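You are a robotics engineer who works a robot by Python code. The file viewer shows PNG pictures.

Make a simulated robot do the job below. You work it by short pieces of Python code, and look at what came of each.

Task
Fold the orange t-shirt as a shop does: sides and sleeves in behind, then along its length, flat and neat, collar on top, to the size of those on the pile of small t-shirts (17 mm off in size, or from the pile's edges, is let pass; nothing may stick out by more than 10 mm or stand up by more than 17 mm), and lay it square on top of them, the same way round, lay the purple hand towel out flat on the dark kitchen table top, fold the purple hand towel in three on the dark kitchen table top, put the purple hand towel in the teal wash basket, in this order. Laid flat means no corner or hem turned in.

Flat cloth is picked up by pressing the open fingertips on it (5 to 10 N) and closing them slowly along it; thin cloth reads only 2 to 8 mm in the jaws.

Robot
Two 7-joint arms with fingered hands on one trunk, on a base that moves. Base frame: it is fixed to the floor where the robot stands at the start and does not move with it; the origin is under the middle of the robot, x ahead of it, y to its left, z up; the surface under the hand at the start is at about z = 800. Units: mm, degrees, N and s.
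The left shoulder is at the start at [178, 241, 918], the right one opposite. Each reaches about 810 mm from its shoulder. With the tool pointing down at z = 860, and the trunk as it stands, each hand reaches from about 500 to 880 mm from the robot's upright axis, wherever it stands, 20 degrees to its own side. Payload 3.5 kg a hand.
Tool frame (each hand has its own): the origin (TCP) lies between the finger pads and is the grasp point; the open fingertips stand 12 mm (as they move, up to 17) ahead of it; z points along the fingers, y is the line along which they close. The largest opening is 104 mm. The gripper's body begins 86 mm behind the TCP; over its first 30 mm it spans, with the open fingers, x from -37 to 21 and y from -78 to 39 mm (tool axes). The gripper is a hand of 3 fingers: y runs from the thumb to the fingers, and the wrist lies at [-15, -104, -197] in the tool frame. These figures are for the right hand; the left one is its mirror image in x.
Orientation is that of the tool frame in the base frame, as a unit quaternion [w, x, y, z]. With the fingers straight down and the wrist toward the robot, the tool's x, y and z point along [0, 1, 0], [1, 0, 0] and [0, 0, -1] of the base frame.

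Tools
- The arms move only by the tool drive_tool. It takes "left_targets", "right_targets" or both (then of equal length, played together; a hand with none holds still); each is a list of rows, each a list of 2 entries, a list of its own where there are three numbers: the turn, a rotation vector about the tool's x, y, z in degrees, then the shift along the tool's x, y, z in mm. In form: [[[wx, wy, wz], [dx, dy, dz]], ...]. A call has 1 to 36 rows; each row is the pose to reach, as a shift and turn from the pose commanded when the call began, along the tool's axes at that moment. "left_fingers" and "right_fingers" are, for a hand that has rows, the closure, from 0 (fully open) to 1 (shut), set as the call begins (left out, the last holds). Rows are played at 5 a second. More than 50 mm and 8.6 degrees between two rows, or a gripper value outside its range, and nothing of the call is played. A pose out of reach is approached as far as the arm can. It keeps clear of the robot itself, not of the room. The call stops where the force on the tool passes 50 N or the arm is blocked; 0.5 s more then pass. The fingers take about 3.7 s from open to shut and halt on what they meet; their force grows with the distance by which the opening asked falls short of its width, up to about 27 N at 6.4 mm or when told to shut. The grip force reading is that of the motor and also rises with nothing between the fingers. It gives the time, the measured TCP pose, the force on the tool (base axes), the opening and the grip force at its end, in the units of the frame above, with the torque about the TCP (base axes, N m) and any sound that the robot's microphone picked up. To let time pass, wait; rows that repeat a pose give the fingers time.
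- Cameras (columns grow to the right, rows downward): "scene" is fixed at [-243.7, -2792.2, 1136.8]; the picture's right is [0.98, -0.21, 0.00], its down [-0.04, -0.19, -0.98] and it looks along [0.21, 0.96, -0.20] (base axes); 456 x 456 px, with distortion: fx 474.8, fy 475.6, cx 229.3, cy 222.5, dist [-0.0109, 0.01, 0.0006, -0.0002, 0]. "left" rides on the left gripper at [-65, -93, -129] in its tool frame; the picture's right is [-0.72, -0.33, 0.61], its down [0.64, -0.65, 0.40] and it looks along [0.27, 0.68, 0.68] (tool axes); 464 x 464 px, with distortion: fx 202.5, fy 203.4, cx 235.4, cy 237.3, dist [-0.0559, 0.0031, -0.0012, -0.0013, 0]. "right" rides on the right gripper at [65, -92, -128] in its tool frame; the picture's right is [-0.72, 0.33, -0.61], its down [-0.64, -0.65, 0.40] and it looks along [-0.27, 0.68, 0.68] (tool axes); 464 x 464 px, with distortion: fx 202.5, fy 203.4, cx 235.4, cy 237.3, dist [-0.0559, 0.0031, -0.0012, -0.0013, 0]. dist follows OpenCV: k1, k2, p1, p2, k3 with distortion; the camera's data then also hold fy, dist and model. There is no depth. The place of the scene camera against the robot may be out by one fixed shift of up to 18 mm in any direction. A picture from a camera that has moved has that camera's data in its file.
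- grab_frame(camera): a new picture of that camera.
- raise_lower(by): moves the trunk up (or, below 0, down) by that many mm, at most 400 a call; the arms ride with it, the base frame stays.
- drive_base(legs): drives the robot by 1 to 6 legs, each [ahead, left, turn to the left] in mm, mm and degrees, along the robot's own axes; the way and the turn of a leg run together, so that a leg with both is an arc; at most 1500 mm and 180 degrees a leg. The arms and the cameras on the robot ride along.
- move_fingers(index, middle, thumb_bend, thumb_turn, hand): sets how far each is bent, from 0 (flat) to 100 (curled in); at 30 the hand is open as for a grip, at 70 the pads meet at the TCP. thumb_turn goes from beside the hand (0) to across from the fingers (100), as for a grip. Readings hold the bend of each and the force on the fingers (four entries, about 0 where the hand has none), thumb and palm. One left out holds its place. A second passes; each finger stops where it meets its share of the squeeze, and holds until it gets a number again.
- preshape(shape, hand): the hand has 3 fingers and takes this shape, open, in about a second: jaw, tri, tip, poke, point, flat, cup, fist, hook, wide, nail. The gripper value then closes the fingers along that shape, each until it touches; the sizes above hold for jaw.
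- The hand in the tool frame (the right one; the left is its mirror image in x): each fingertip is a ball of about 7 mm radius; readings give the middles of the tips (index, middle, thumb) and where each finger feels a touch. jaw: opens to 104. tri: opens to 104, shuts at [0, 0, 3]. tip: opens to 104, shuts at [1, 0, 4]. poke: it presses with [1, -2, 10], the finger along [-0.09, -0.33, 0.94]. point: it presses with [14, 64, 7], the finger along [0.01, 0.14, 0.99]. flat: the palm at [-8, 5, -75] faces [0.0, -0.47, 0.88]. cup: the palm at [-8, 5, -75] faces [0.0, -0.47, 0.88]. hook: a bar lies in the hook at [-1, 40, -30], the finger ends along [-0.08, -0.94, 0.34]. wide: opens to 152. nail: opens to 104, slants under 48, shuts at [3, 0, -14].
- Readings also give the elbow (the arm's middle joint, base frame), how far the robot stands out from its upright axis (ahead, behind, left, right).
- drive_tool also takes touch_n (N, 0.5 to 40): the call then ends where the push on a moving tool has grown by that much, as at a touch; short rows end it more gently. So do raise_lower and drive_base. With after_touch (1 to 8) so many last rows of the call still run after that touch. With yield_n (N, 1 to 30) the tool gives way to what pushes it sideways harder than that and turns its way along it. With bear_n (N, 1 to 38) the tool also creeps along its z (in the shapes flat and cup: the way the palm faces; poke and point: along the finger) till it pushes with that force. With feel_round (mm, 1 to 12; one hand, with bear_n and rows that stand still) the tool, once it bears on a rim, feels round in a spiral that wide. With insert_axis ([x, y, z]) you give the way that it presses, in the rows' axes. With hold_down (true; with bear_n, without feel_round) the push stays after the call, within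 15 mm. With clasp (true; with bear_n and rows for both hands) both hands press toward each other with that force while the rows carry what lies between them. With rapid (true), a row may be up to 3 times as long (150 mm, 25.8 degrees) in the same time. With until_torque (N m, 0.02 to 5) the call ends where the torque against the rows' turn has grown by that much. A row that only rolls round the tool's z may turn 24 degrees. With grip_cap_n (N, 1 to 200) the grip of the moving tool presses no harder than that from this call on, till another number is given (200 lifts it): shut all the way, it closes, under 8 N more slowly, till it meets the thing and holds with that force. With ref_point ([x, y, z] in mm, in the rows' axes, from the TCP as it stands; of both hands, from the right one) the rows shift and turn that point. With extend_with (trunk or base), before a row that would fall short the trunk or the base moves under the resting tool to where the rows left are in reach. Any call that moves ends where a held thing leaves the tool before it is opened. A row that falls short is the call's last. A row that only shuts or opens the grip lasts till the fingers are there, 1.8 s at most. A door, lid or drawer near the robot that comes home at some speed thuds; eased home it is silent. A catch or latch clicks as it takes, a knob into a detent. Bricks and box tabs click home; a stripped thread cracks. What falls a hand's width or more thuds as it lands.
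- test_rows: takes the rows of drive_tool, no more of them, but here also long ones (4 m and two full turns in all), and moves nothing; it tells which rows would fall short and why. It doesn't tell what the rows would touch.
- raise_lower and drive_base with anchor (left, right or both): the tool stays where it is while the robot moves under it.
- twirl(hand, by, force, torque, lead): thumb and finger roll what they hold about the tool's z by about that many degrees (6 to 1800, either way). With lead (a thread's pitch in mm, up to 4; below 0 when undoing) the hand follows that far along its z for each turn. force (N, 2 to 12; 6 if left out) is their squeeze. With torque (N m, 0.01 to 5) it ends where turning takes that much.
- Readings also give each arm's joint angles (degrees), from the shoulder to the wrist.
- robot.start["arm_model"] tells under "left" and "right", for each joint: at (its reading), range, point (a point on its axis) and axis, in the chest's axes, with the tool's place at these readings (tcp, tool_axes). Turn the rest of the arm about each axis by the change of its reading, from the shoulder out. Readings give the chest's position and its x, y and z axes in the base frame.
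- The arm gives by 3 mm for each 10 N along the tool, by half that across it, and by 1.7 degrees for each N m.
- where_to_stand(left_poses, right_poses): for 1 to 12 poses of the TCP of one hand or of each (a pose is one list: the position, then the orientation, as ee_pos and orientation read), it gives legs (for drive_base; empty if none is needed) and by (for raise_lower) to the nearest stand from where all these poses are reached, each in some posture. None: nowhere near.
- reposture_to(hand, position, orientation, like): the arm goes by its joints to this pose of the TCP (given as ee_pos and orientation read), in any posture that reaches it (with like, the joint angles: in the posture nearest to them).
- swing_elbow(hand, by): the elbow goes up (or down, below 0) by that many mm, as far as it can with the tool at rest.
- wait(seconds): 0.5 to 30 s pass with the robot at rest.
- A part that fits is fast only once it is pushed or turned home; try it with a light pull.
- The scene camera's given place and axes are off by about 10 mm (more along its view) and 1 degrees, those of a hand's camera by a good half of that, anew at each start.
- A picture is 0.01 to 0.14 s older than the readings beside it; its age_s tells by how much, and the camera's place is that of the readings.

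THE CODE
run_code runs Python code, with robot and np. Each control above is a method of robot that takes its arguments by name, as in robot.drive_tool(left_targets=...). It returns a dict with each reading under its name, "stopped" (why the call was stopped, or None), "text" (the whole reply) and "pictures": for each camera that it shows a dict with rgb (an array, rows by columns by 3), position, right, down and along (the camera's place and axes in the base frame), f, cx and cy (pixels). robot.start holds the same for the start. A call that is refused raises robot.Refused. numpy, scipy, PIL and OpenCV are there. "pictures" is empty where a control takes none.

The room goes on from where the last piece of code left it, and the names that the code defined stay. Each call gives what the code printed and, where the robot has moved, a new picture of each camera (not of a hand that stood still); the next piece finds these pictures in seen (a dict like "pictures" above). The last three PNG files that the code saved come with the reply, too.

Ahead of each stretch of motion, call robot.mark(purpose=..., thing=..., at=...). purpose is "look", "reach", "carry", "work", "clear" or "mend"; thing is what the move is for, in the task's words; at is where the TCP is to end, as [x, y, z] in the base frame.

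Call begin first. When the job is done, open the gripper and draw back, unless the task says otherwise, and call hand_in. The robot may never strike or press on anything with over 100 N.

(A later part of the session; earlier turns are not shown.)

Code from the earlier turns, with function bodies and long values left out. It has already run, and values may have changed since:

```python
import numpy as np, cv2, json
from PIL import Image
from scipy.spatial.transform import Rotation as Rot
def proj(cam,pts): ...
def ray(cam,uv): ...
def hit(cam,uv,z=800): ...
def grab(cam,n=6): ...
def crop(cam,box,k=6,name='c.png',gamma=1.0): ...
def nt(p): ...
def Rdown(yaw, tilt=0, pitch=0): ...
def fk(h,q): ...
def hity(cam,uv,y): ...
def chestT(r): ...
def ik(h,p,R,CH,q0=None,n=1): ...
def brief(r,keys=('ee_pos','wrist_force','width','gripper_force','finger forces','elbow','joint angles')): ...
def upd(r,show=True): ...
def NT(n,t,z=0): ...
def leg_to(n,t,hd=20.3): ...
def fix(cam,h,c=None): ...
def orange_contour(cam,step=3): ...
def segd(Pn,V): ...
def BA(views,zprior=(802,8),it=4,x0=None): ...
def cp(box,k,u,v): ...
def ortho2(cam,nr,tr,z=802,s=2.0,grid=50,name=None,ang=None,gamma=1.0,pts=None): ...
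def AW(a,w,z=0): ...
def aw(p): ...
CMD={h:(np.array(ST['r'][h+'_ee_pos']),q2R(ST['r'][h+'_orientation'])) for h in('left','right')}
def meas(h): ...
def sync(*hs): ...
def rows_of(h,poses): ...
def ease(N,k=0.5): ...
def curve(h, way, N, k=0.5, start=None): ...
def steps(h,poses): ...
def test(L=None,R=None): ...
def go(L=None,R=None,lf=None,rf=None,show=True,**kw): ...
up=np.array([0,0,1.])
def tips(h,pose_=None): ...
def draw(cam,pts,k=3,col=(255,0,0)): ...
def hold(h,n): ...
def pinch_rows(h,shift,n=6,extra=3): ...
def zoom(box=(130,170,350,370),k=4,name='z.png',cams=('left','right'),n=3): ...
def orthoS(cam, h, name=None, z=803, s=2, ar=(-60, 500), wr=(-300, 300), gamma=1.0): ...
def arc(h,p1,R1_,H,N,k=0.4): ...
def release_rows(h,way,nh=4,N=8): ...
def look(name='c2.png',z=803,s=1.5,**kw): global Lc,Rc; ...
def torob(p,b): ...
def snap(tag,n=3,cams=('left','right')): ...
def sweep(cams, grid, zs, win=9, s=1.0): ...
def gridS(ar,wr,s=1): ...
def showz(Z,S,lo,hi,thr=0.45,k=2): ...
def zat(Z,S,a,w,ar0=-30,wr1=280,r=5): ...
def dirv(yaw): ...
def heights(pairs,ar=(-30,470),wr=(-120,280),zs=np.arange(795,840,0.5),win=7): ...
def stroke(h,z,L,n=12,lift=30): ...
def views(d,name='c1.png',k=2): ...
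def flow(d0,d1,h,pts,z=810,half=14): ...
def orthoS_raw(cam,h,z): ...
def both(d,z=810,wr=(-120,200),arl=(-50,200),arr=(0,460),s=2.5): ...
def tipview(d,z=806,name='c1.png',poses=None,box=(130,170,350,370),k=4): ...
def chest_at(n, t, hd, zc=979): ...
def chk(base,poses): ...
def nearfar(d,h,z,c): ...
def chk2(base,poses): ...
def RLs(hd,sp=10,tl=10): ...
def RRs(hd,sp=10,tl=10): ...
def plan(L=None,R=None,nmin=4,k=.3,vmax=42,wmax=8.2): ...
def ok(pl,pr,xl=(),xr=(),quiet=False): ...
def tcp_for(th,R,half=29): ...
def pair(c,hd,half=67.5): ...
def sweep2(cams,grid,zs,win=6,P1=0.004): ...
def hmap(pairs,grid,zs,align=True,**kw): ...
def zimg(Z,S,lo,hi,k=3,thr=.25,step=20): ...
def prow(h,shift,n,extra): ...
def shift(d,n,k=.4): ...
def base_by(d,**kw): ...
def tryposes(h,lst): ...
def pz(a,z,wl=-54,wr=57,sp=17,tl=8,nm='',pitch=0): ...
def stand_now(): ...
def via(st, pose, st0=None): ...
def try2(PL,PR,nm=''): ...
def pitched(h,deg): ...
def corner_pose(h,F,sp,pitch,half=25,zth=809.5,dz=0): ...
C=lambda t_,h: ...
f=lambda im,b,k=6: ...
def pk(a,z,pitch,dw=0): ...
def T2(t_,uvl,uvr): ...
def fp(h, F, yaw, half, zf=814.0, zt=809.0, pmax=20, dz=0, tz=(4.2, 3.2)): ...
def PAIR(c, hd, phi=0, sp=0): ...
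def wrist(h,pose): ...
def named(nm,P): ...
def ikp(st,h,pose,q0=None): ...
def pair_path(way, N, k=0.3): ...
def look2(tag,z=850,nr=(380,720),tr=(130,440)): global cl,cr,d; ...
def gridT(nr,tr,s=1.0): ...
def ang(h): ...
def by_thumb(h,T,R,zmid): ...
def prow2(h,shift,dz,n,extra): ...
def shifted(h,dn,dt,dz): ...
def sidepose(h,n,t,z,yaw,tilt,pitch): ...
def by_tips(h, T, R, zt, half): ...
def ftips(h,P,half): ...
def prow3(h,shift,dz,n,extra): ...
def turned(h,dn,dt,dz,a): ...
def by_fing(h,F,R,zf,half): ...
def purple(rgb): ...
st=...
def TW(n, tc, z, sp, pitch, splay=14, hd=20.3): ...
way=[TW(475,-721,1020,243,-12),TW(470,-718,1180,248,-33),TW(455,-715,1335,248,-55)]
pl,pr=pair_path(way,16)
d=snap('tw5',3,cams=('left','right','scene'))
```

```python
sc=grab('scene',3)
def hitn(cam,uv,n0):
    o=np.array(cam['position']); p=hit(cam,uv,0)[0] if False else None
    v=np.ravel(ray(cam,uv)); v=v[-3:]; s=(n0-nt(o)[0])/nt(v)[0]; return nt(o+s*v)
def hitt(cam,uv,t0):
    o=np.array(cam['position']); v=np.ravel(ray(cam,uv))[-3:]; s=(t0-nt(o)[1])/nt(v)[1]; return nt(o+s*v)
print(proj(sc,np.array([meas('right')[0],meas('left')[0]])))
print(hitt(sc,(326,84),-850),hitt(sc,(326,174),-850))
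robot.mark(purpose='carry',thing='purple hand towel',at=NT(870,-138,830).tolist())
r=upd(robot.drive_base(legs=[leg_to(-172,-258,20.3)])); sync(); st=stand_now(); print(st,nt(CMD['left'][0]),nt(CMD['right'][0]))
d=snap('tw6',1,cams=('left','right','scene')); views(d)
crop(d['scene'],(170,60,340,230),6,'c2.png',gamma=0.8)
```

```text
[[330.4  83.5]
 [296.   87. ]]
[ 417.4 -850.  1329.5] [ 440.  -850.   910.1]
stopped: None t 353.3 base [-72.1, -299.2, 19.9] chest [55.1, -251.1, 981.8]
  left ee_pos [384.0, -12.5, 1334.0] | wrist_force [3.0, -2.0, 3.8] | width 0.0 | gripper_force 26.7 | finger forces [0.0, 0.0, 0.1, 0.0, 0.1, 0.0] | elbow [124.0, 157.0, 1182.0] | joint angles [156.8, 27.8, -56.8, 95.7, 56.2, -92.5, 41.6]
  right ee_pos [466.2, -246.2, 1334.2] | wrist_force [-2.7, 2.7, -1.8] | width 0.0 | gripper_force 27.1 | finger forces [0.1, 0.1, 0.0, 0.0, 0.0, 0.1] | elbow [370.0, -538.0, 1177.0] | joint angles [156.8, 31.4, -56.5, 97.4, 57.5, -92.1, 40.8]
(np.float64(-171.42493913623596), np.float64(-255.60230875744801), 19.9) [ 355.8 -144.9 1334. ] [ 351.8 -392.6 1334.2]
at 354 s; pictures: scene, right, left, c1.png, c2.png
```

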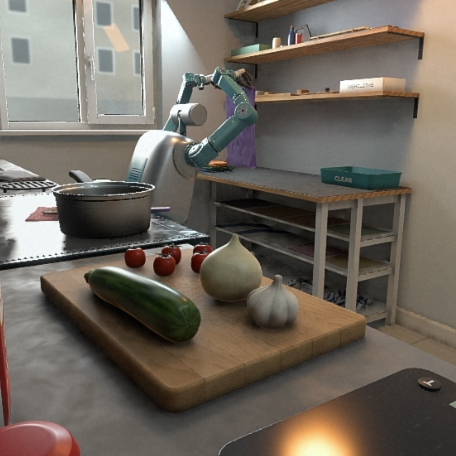

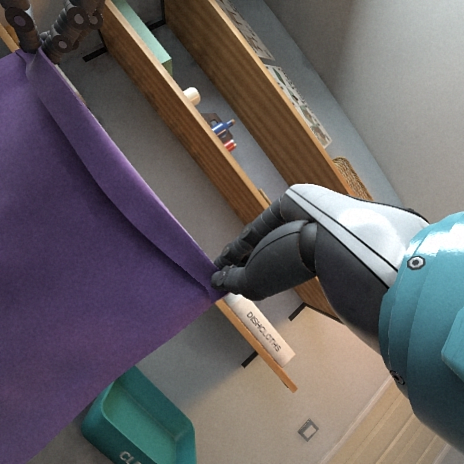

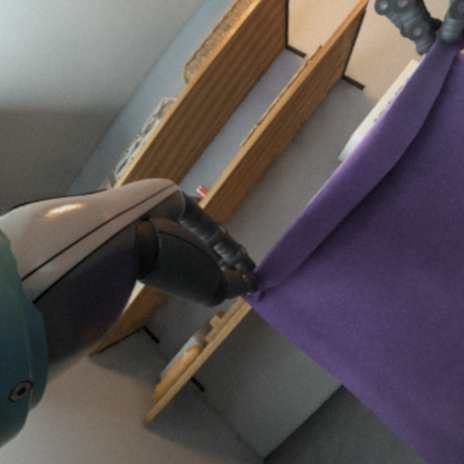

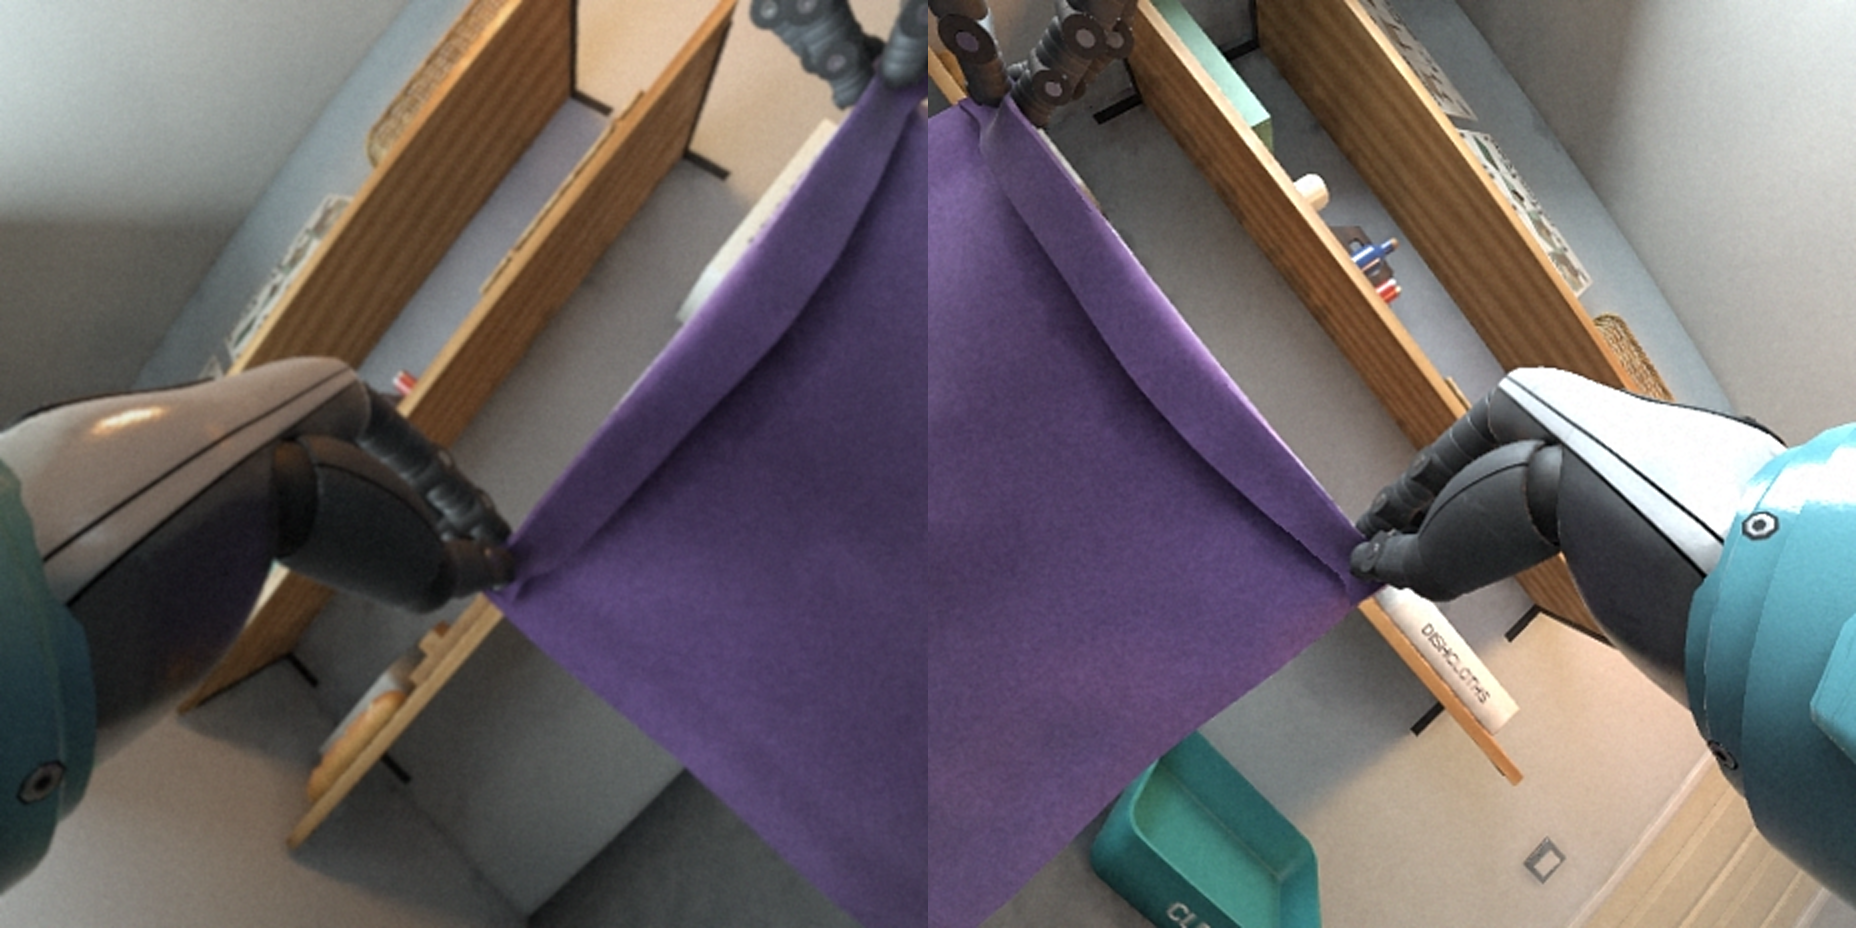

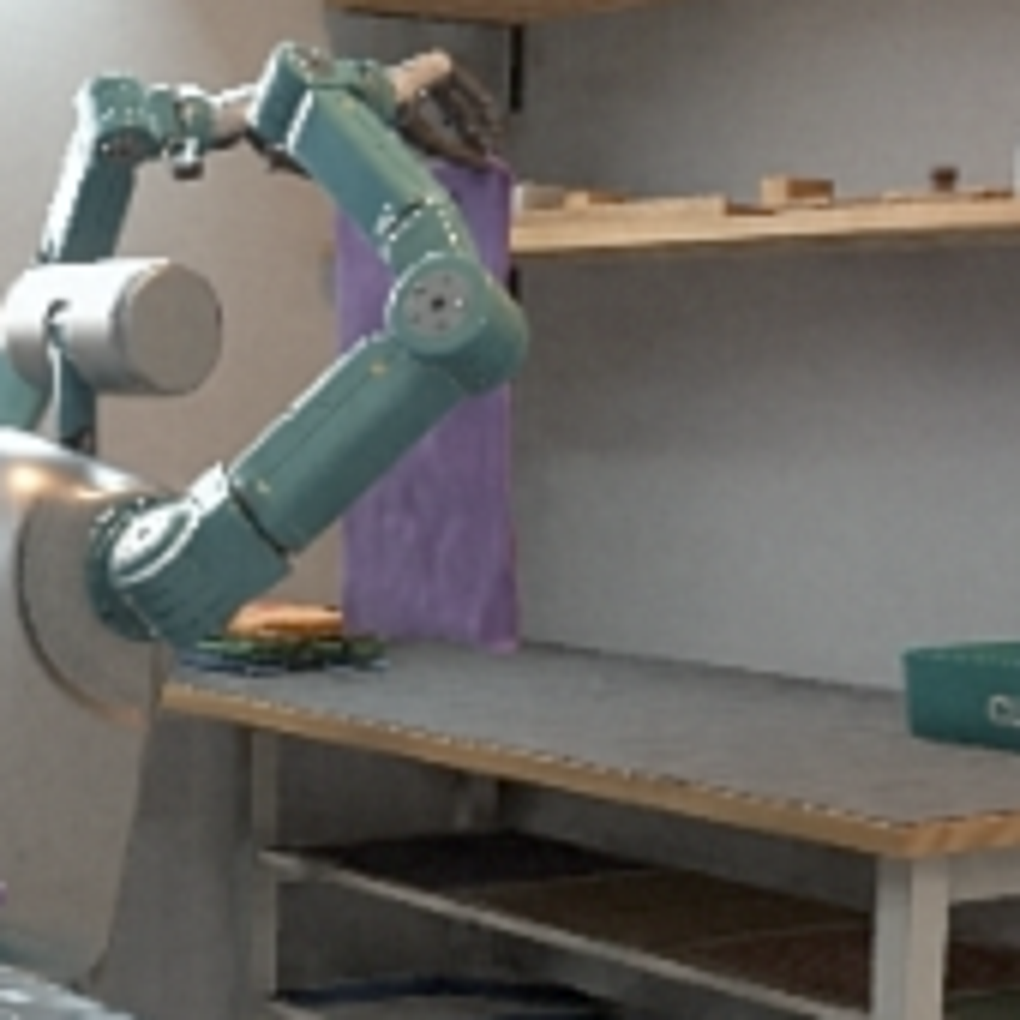

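```python
tc=-262
way=[TW(332,tc-3,1240,245,-36),TW(335,tc,1125,245,-16),TW(420,tc,1030,245,-4),TW(520,tc,945,245,4),TW(570,tc,895,245,8)]
for P in way:
    out=[]
    for h,p in zip(('left','right'),P):
        e,q,el=ikp(st,h,p); out.append(f"{h[0]} e{e:.0f} q{np.round(q).astype(int).tolist()} el{np.round(el).astype(int).tolist()}")
    print(' | '.join(out))
pl,pr=pair_path(way,22)
print(steps('left',pl),steps('right',pr))
if ok(pl,pr):
    r=go(pl,pr); d=snap('tw7',2,cams=('left','right','scene')); views(d)
    crop(d['scene'],(190,100,330,240),7,'c2.png',gamma=0.8)
```

```text
l e0 q[155, 30, -57, 102, 71, -104, 50] el[175, 113, 1168] | r e0 q[154, 32, -56, 102, 72, -103, 48] el[168, -639, 1162]
l e0 q[145, 34, -59, 109, 83, -106, 59] el[200, 129, 1127] | r e0 q[145, 35, -59, 109, 84, -105, 57] el[191, -652, 1125]
l e0 q[130, 33, -65, 100, 78, -98, 51] el[235, 124, 1068] | r e0 q[131, 34, -65, 100, 79, -97, 49] el[226, -645, 1068]
l e0 q[120, 24, -67, 76, 71, -90, 35] el[266, 83, 1022] | r e0 q[120, 25, -68, 75, 72, -89, 34] el[260, -602, 1023]
l e0 q[116, 16, -66, 55, 68, -85, 23] el[280, 40, 1003] | r e0 q[116, 16, -66, 55, 69, -85, 22] el[276, -557, 1004]
(np.float64(31.914219077495986), np.float64(4.775488812926355)) (np.float64(31.914219077496025), np.float64(4.77548881292635))
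every row is in reach
stopped: None t 360.5 base [-72.4, -298.9, 19.9] chest [54.7, -250.9, 982.0]
  left ee_pos [582.5, 66.4, 897.0] | wrist_force [-0.3, -0.5, -1.3] | width 0.0 | gripper_force 26.7 | finger forces [0.0, 0.0, 0.0, 0.0, 0.1, 0.0] | elbow [244.0, 140.9, 1020.0] | joint angles [119.0, 17.4, -74.7, 56.4, 75.3, -80.9, 25.3]
  right ee_pos [667.7, -163.4, 896.5] | wrist_force [-0.4, 0.8, -0.5] | width 0.0 | gripper_force 27.3 | finger forces [0.1, 0.0, 0.1, 0.0, 0.0, 0.0] | elbow [452.0, -437.0, 1020.0] | joint angles [119.1, 18.5, -75.1, 56.6, 76.1, -80.2, 23.7]
at 362 s; pictures: scene, right, left, c1.png, c2.png
```

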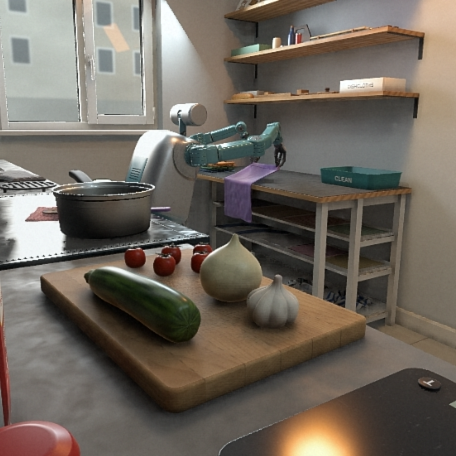

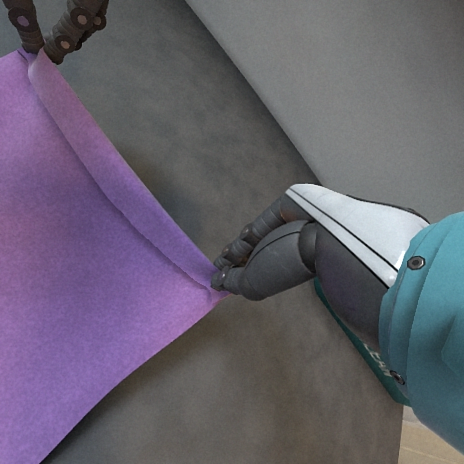

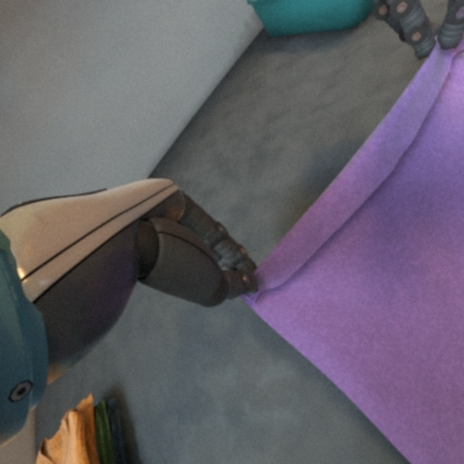

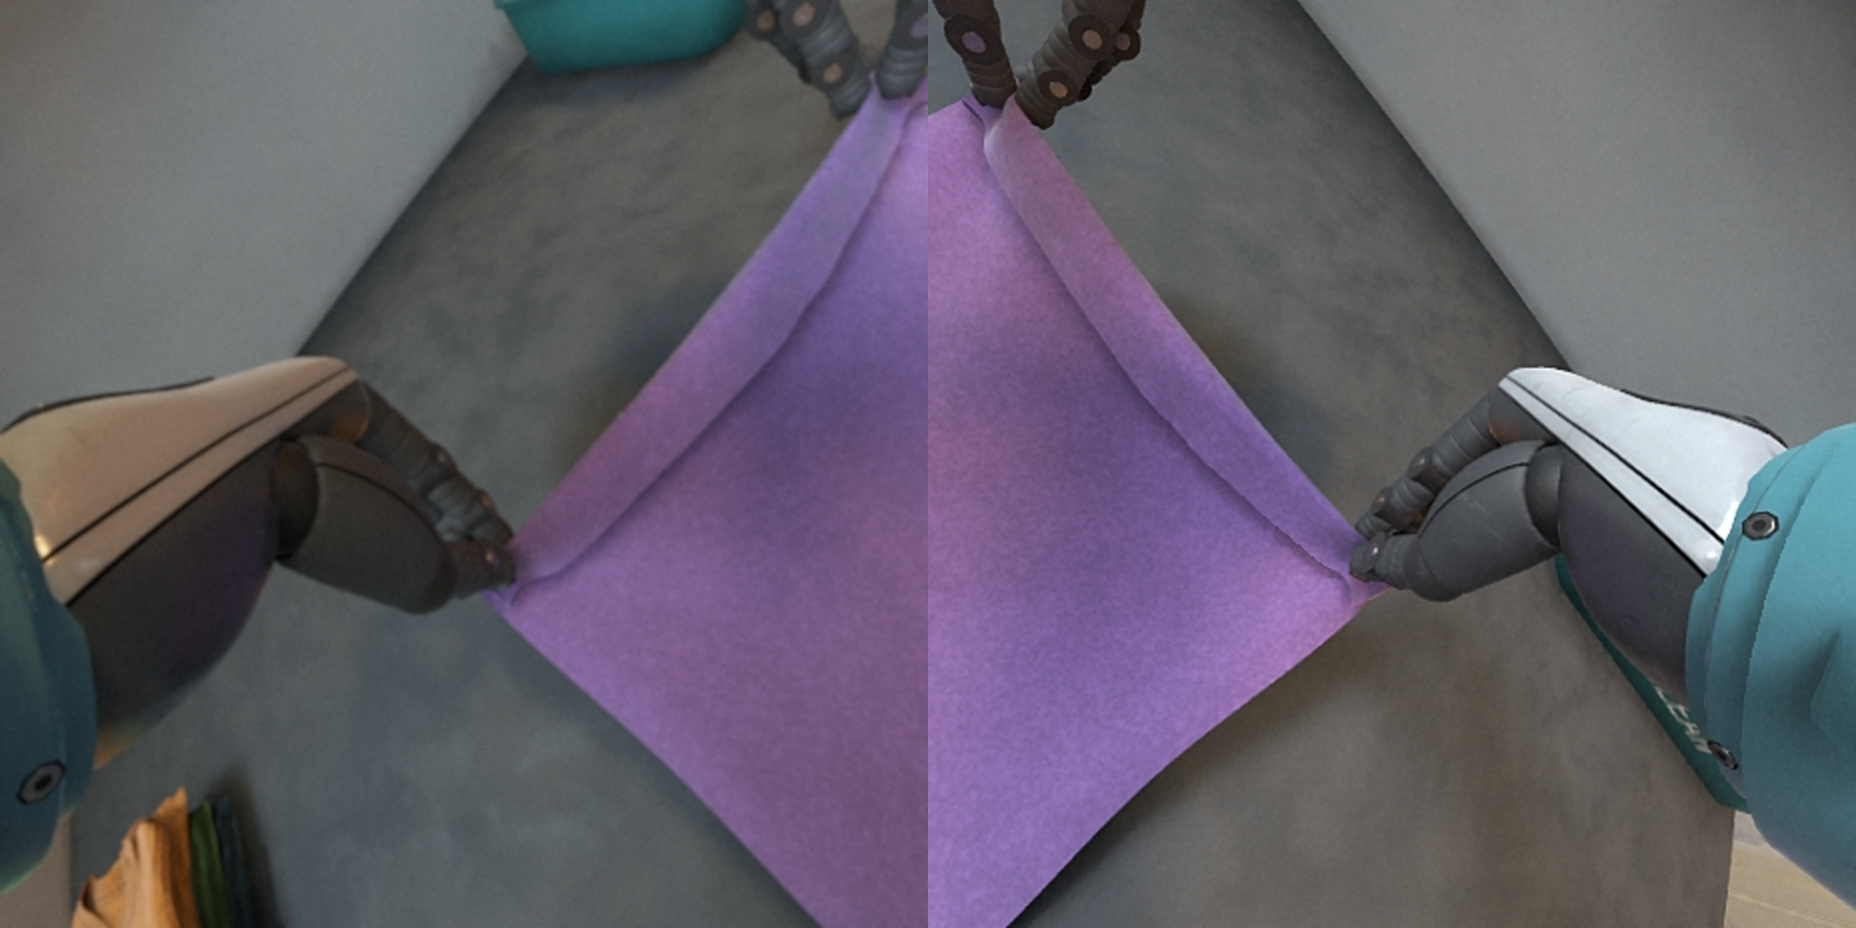

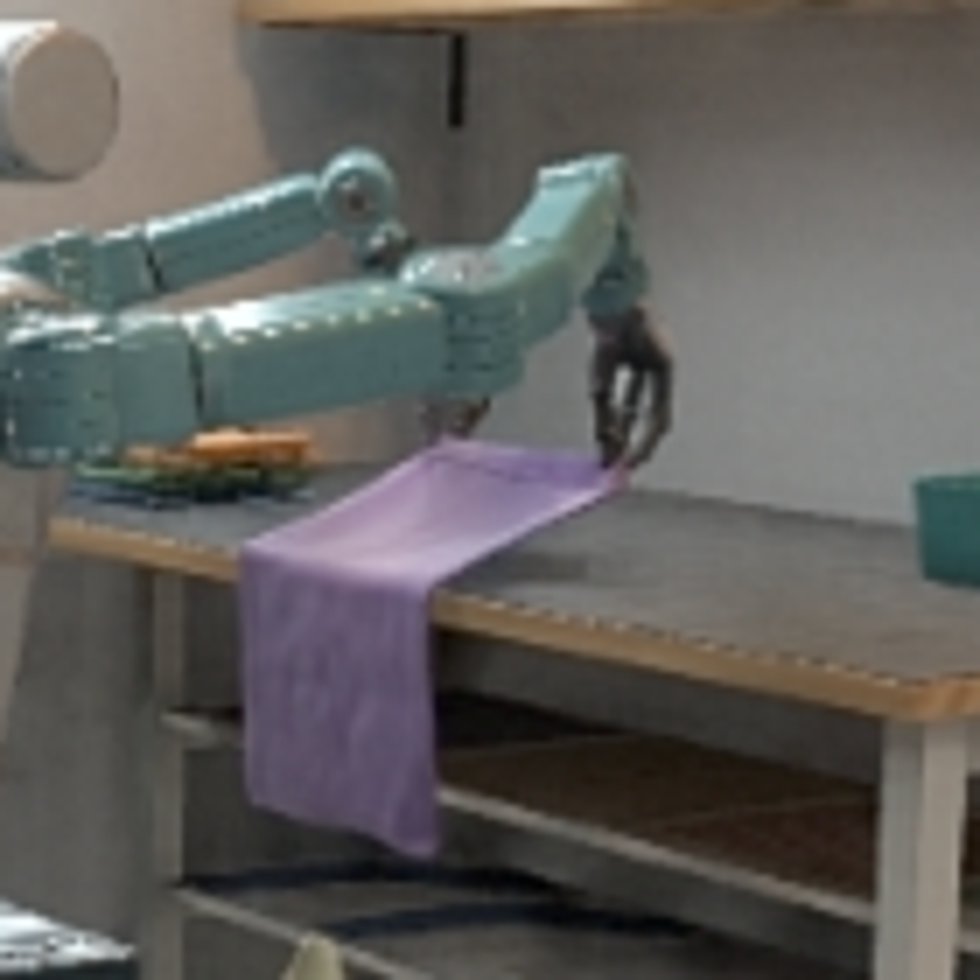

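```python
r=base_by(NT(240,0)); st=stand_now(); print(st,nt(CMD['left'][0]),nt(CMD['right'][0]))
d=snap('tw8',2,cams=('left','right','scene')); views(d)
crop(d['scene'],(200,110,340,210),8,'c2.png',gamma=0.8)
```

```text
stopped: None t 365.0 base [145.6, -217.6, 19.5] chest [272.7, -172.9, 981.9]
  left ee_pos [803.4, 139.6, 896.0] | wrist_force [0.6, -0.6, -1.7] | width 0.0 | gripper_force 26.9 | finger forces [0.0, 0.1, 0.0, 0.1, 0.0, 0.0] | elbow [465.0, 217.0, 1019.0] | joint angles [119.0, 17.3, -74.7, 56.3, 75.3, -80.9, 25.3]
  right ee_pos [886.6, -90.7, 895.7] | wrist_force [-0.4, 0.6, -0.7] | width 0.0 | gripper_force 27.4 | finger forces [0.0, 0.0, 0.0, 0.1, 0.0, 0.0] | elbow [668.0, -359.0, 1020.0] | joint angles [119.2, 18.0, -75.1, 55.5, 76.3, -80.5, 23.1]
(np.float64(61.06343109715181), np.float64(-254.59846304061497), 19.5) [ 801.9 -147.8  896. ] [ 800.1 -392.7  895.7]
at 365 s; pictures: scene, right, left, c1.png, c2.png
```

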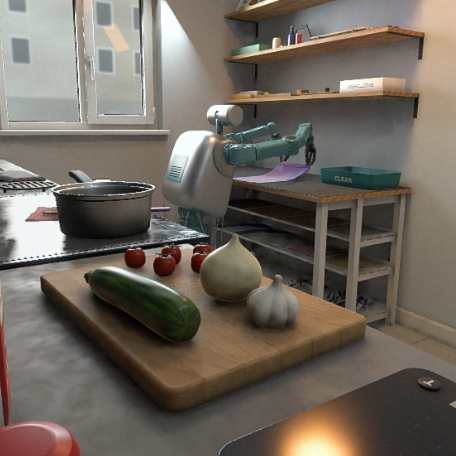

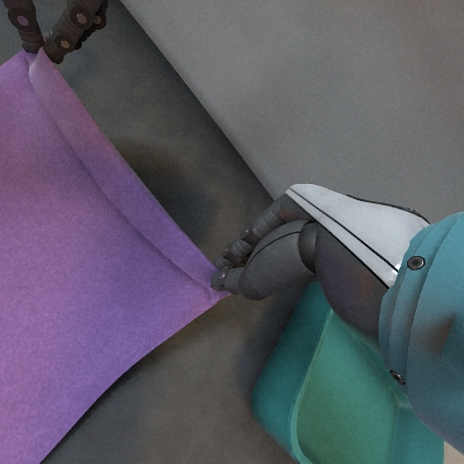

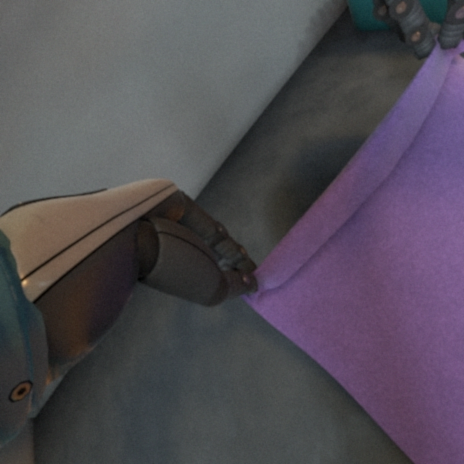

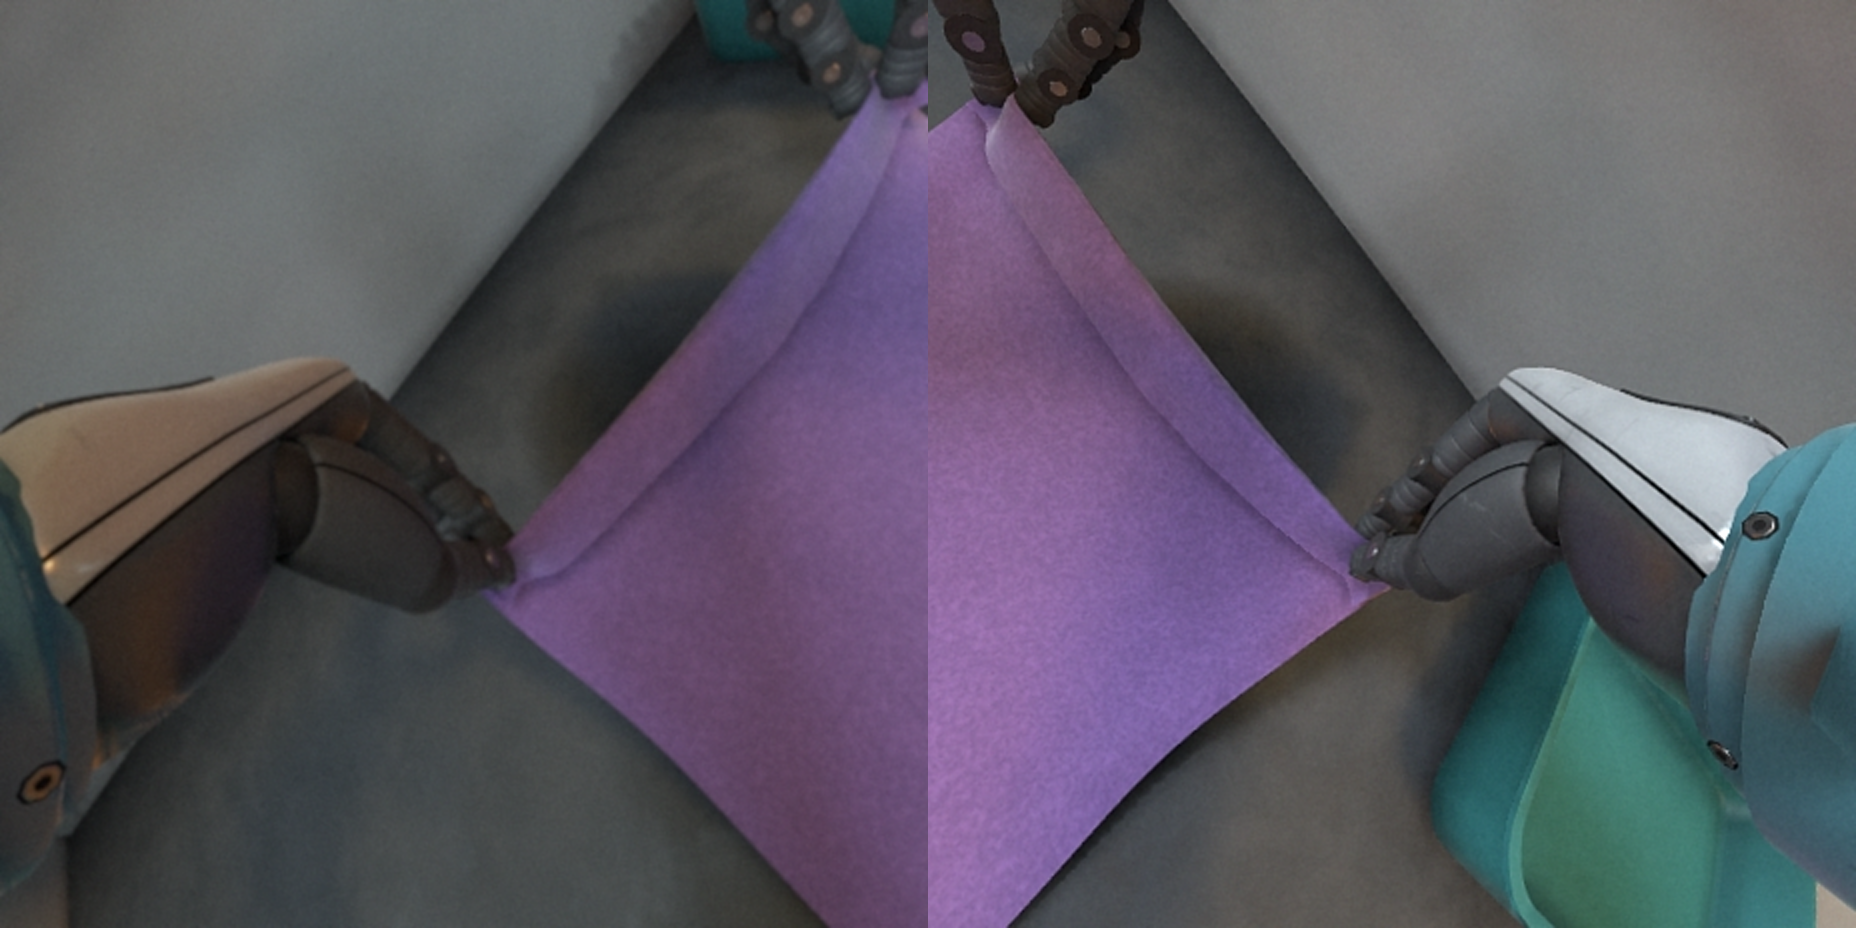

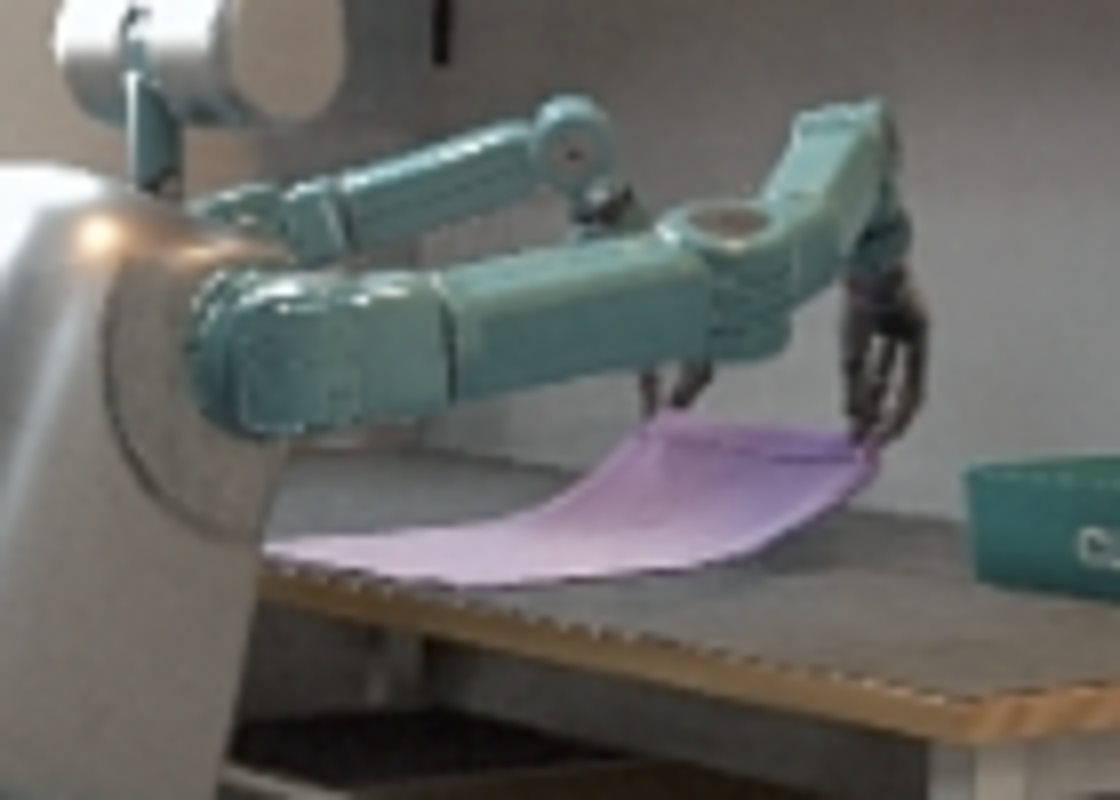

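```python
tc=-270
way=[TW(826,tc,858,246,7),TW(843,tc,824,246,4)]
for P in way+[TW(885,tc,818,246,-4)]:
    out=[]
    for h,p in zip(('left','right'),P):
        e,q,el=ikp(st,h,p); out.append(f"{h[0]} e{e:.0f} q{np.round(q).astype(int).tolist()} el{np.round(el).astype(int).tolist()}")
    print(' | '.join(out))
pl,pr=pair_path(way,6)
if ok(pl,pr):
    r=go(pl,pr,show=False)
    robot.mark(purpose='clear',thing='purple hand towel',at=way[-1][0][0].tolist())
    pl,pr=pair_path([TW(842,tc,828,246,0)],3); pl+= [pl[-1]]*5; pr+=[pr[-1]]*5
    r=go(pl,pr,lf=0.45,rf=0.45)
    d=snap('tw9',3,cams=('left','right','scene')); views(d)
    crop(d['scene'],(200,130,340,210),8,'c3.png',gamma=0.8)
    cl=fix(d['left'],'left');cr=fix(d['right'],'right')
    a=ortho2(cl,(720,920),(-440,-100),z=803,s=2.7); b=ortho2(cr,(720,920),(-440,-100),z=803,s=2.7)
    Image.fromarray(np.hstack([a,b])).save('c2.png')
    print(np.round(nt(tips('left')),1),np.round(nt(tips('right')),1))
```

```text
l e0 q[116, 14, -76, 49, 73, -76, 22] el[516, 27, 1001] | r e0 q[116, 15, -76, 48, 75, -75, 18] el[508, -551, 1001]
l e0 q[113, 14, -77, 49, 71, -69, 22] el[518, 26, 982] | r e0 q[113, 15, -77, 47, 72, -68, 18] el[509, -550, 982]
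l e0 q[112, 10, -78, 40, 68, -59, 18] el[520, 6, 976] | r e0 q[112, 10, -77, 38, 70, -58, 14] el[512, -528, 977]
every row is in reach
stopped: None t 369.0 base [148.8, -218.4, 19.4] chest [273.0, -172.9, 982.0]
  left ee_pos [840.2, 154.8, 827.1] | wrist_force [-0.2, 0.7, -0.2] | width 56.8 | gripper_force 0.0 | finger forces [0.0, 0.1, 0.0, 0.0, 0.0, 0.0] | elbow [467.0, 221.0, 977.0] | joint angles [110.9, 18.0, -76.6, 57.5, 65.8, -67.5, 27.1]
  right ee_pos [926.3, -76.7, 828.0] | wrist_force [-0.3, -0.2, -1.0] | width 57.6 | gripper_force 0.1 | finger forces [0.0, 0.0, 0.0, 0.0, 0.0, 0.0] | elbow [671.0, -359.0, 978.0] | joint angles [111.1, 18.1, -76.3, 55.4, 67.9, -66.5, 23.4]
[[ 874.3 -159.9  822.7]
 [ 878.5 -144.4  822.9]
 [ 807.  -137.9  824.2]] [[ 875.6 -379.2  823.1]
 [ 878.3 -395.8  824. ]
 [ 806.6 -401.5  825.2]]
at 369 s; pictures: scene, right, left, c1.png, c3.png, c2.png
```

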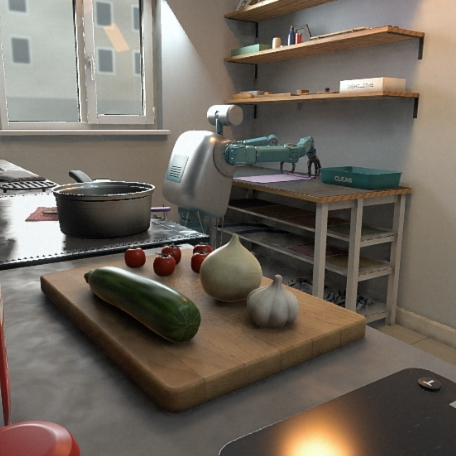

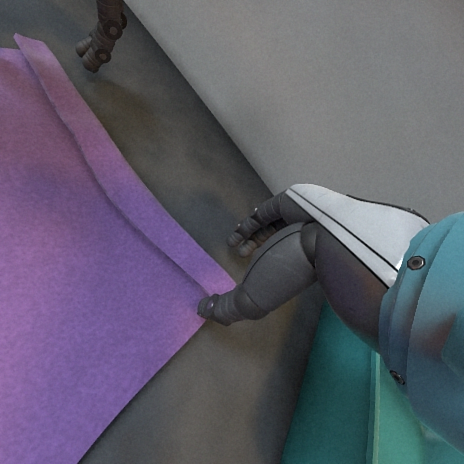

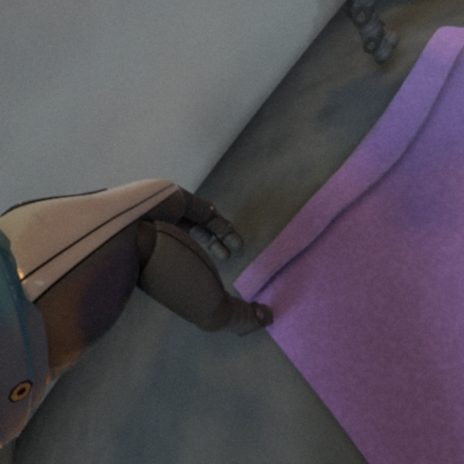

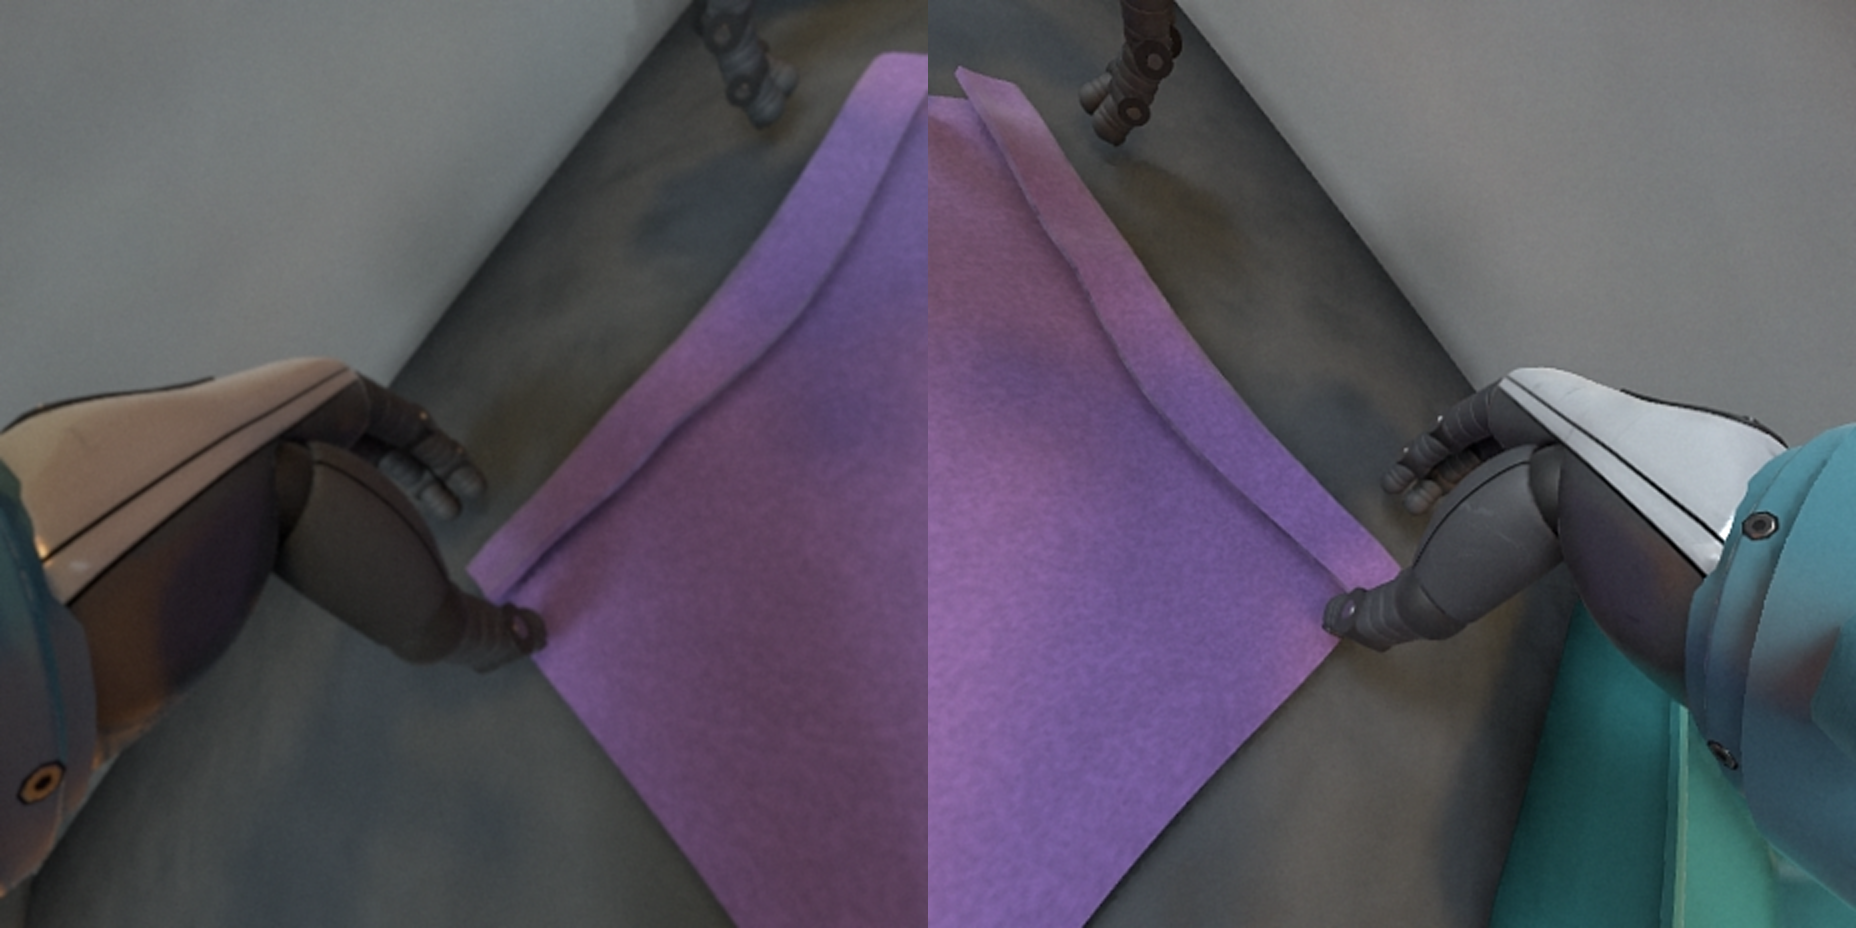

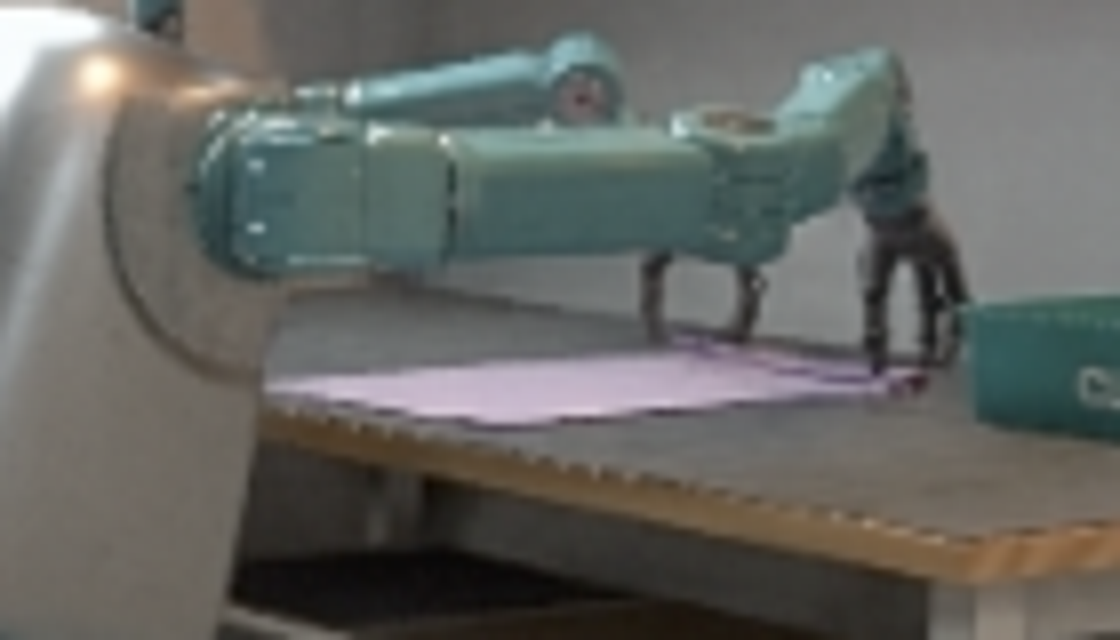

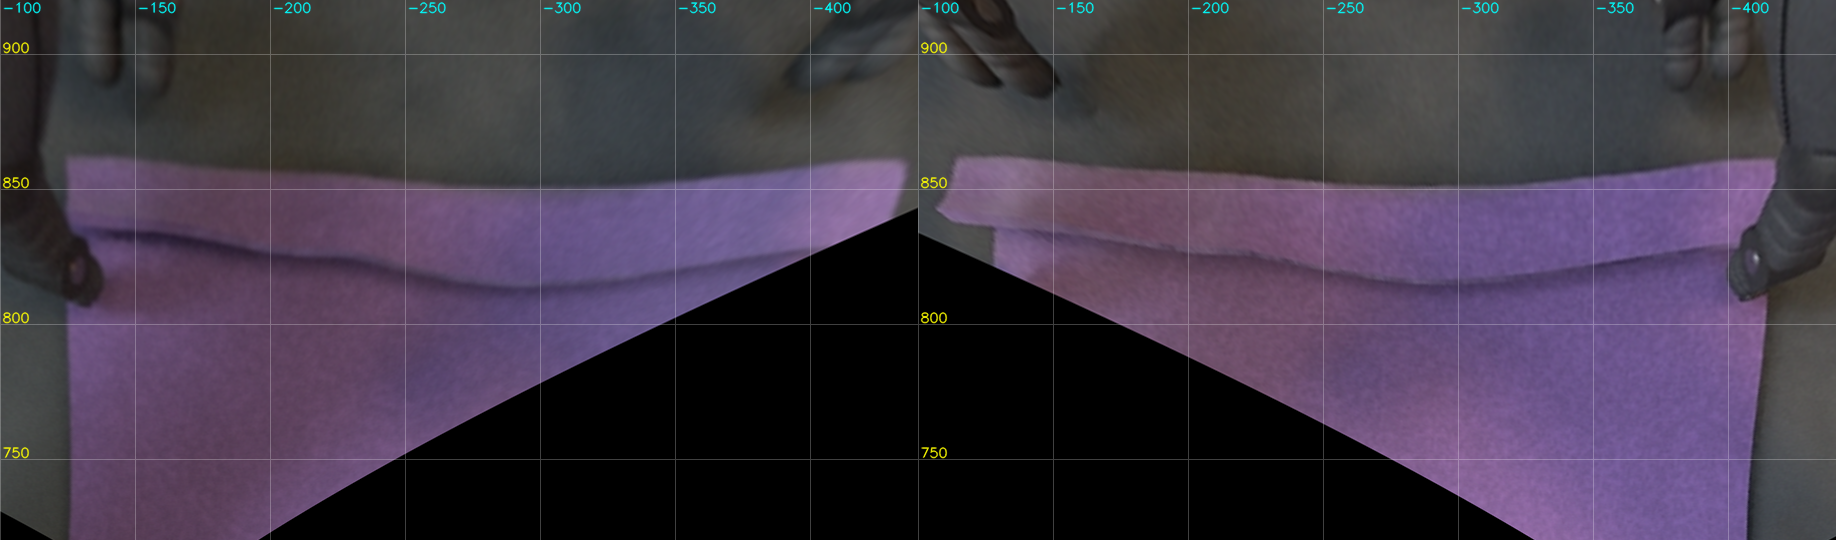

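```python
sync()
RL=Rdown(20.3-10,0,-8); RR=Rdown(20.3+10,0,-8)
RL2=Rdown(20.3-10,0,-14); RR2=Rdown(20.3+10,0,-14)
hf=31
w1=[by_tips('left',(801,-180),RL,816,hf),by_tips('right',(796,-358),RR,816,hf)]
w2=[by_tips('left',(850,-178),RL2,815,hf),by_tips('right',(848,-360),RR2,815,hf)]
w3=[by_tips('left',(897,-174),RL2,814.5,hf),by_tips('right',(897,-364),RR2,814.5,hf)]
for P in(w1,w3):
    out=[]
    for h,p in zip(('left','right'),P):
        e,q,el=ikp(st,h,p); out.append(f"{h[0]} e{e:.0f} q{np.round(q).astype(int).tolist()} el{np.round(el).astype(int).tolist()}")
    print(' | '.join(out))
robot.mark(purpose='work',thing='purple hand towel hem',at=w3[0][0].tolist())
w0=[(w1[0][0]+up*6+NT(-1,10),RL),(w1[1][0]+up*6+NT(0,-10),RR)]
pl,pr=pair_path([w0,w1],4)
sv=dict(CMD); CMD['left'],CMD['right']=w1
pl2,pr2=pair_path([w2,w3],9); CMD.update(sv)
if ok(pl+pl2,pr+pr2):
    r=go(pl+pl2,pr+pr2,lf=0.54,rf=0.54)
    d=snap('tw10',3,cams=('left','right','scene')); views(d)
    crop(d['scene'],(200,130,340,210),8,'c3.png',gamma=0.8)
    cl=fix(d['left'],'left');cr=fix(d['right'],'right')
    a=ortho2(cl,(740,940),(-440,-100),z=803,s=2.7); b=ortho2(cr,(740,940),(-440,-100),z=803,s=2.7)
    Image.fromarray(np.hstack([a,b])).save('c2.png')
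    print(np.round(nt(tips('left')),1),np.round(nt(tips('right')),1))
```

```text
l e0 q[109, 19, -78, 71, 52, -66, 46] el[513, 52, 961] | r e0 q[109, 21, -78, 73, 53, -66, 44] el[502, -583, 960]
l e0 q[111, 1, -77, 27, 61, -46, 22] el[520, -41, 973] | r e0 q[111, 1, -77, 24, 64, -45, 17] el[513, -477, 974]
every row is in reach
stopped: None t 372.9 base [148.8, -218.4, 19.4] chest [272.6, -173.0, 982.8]
  left ee_pos [930.6, 154.0, 825.8] | wrist_force [0.8, 0.0, 1.0] | width 47.6 | gripper_force 0.0 | finger forces [0.0, 0.1, 0.0, 0.0, 0.0, 0.0] | elbow [501.0, 144.0, 973.0] | joint angles [109.9, 2.0, -75.7, 28.4, 58.9, -46.4, 23.0]
  right ee_pos [991.6, -14.1, 825.0] | wrist_force [0.0, -0.2, -0.7] | width 47.6 | gripper_force 0.0 | finger forces [0.0, 0.0, 0.0, 0.1, 0.0, 0.1] | elbow [647.0, -270.0, 975.0] | joint angles [110.2, 0.6, -74.9, 24.4, 62.4, -45.1, 17.0]
[[ 955.8 -190.1  830.1]
 [ 958.7 -173.6  829.9]
 [ 895.7 -172.8  814.2]] [[ 954.7 -345.7  828.1]
 [ 957.3 -362.9  829.2]
 [ 895.3 -362.7  814.3]]
at 373 s; pictures: scene, right, left, c1.png, c3.png, c2.png
```

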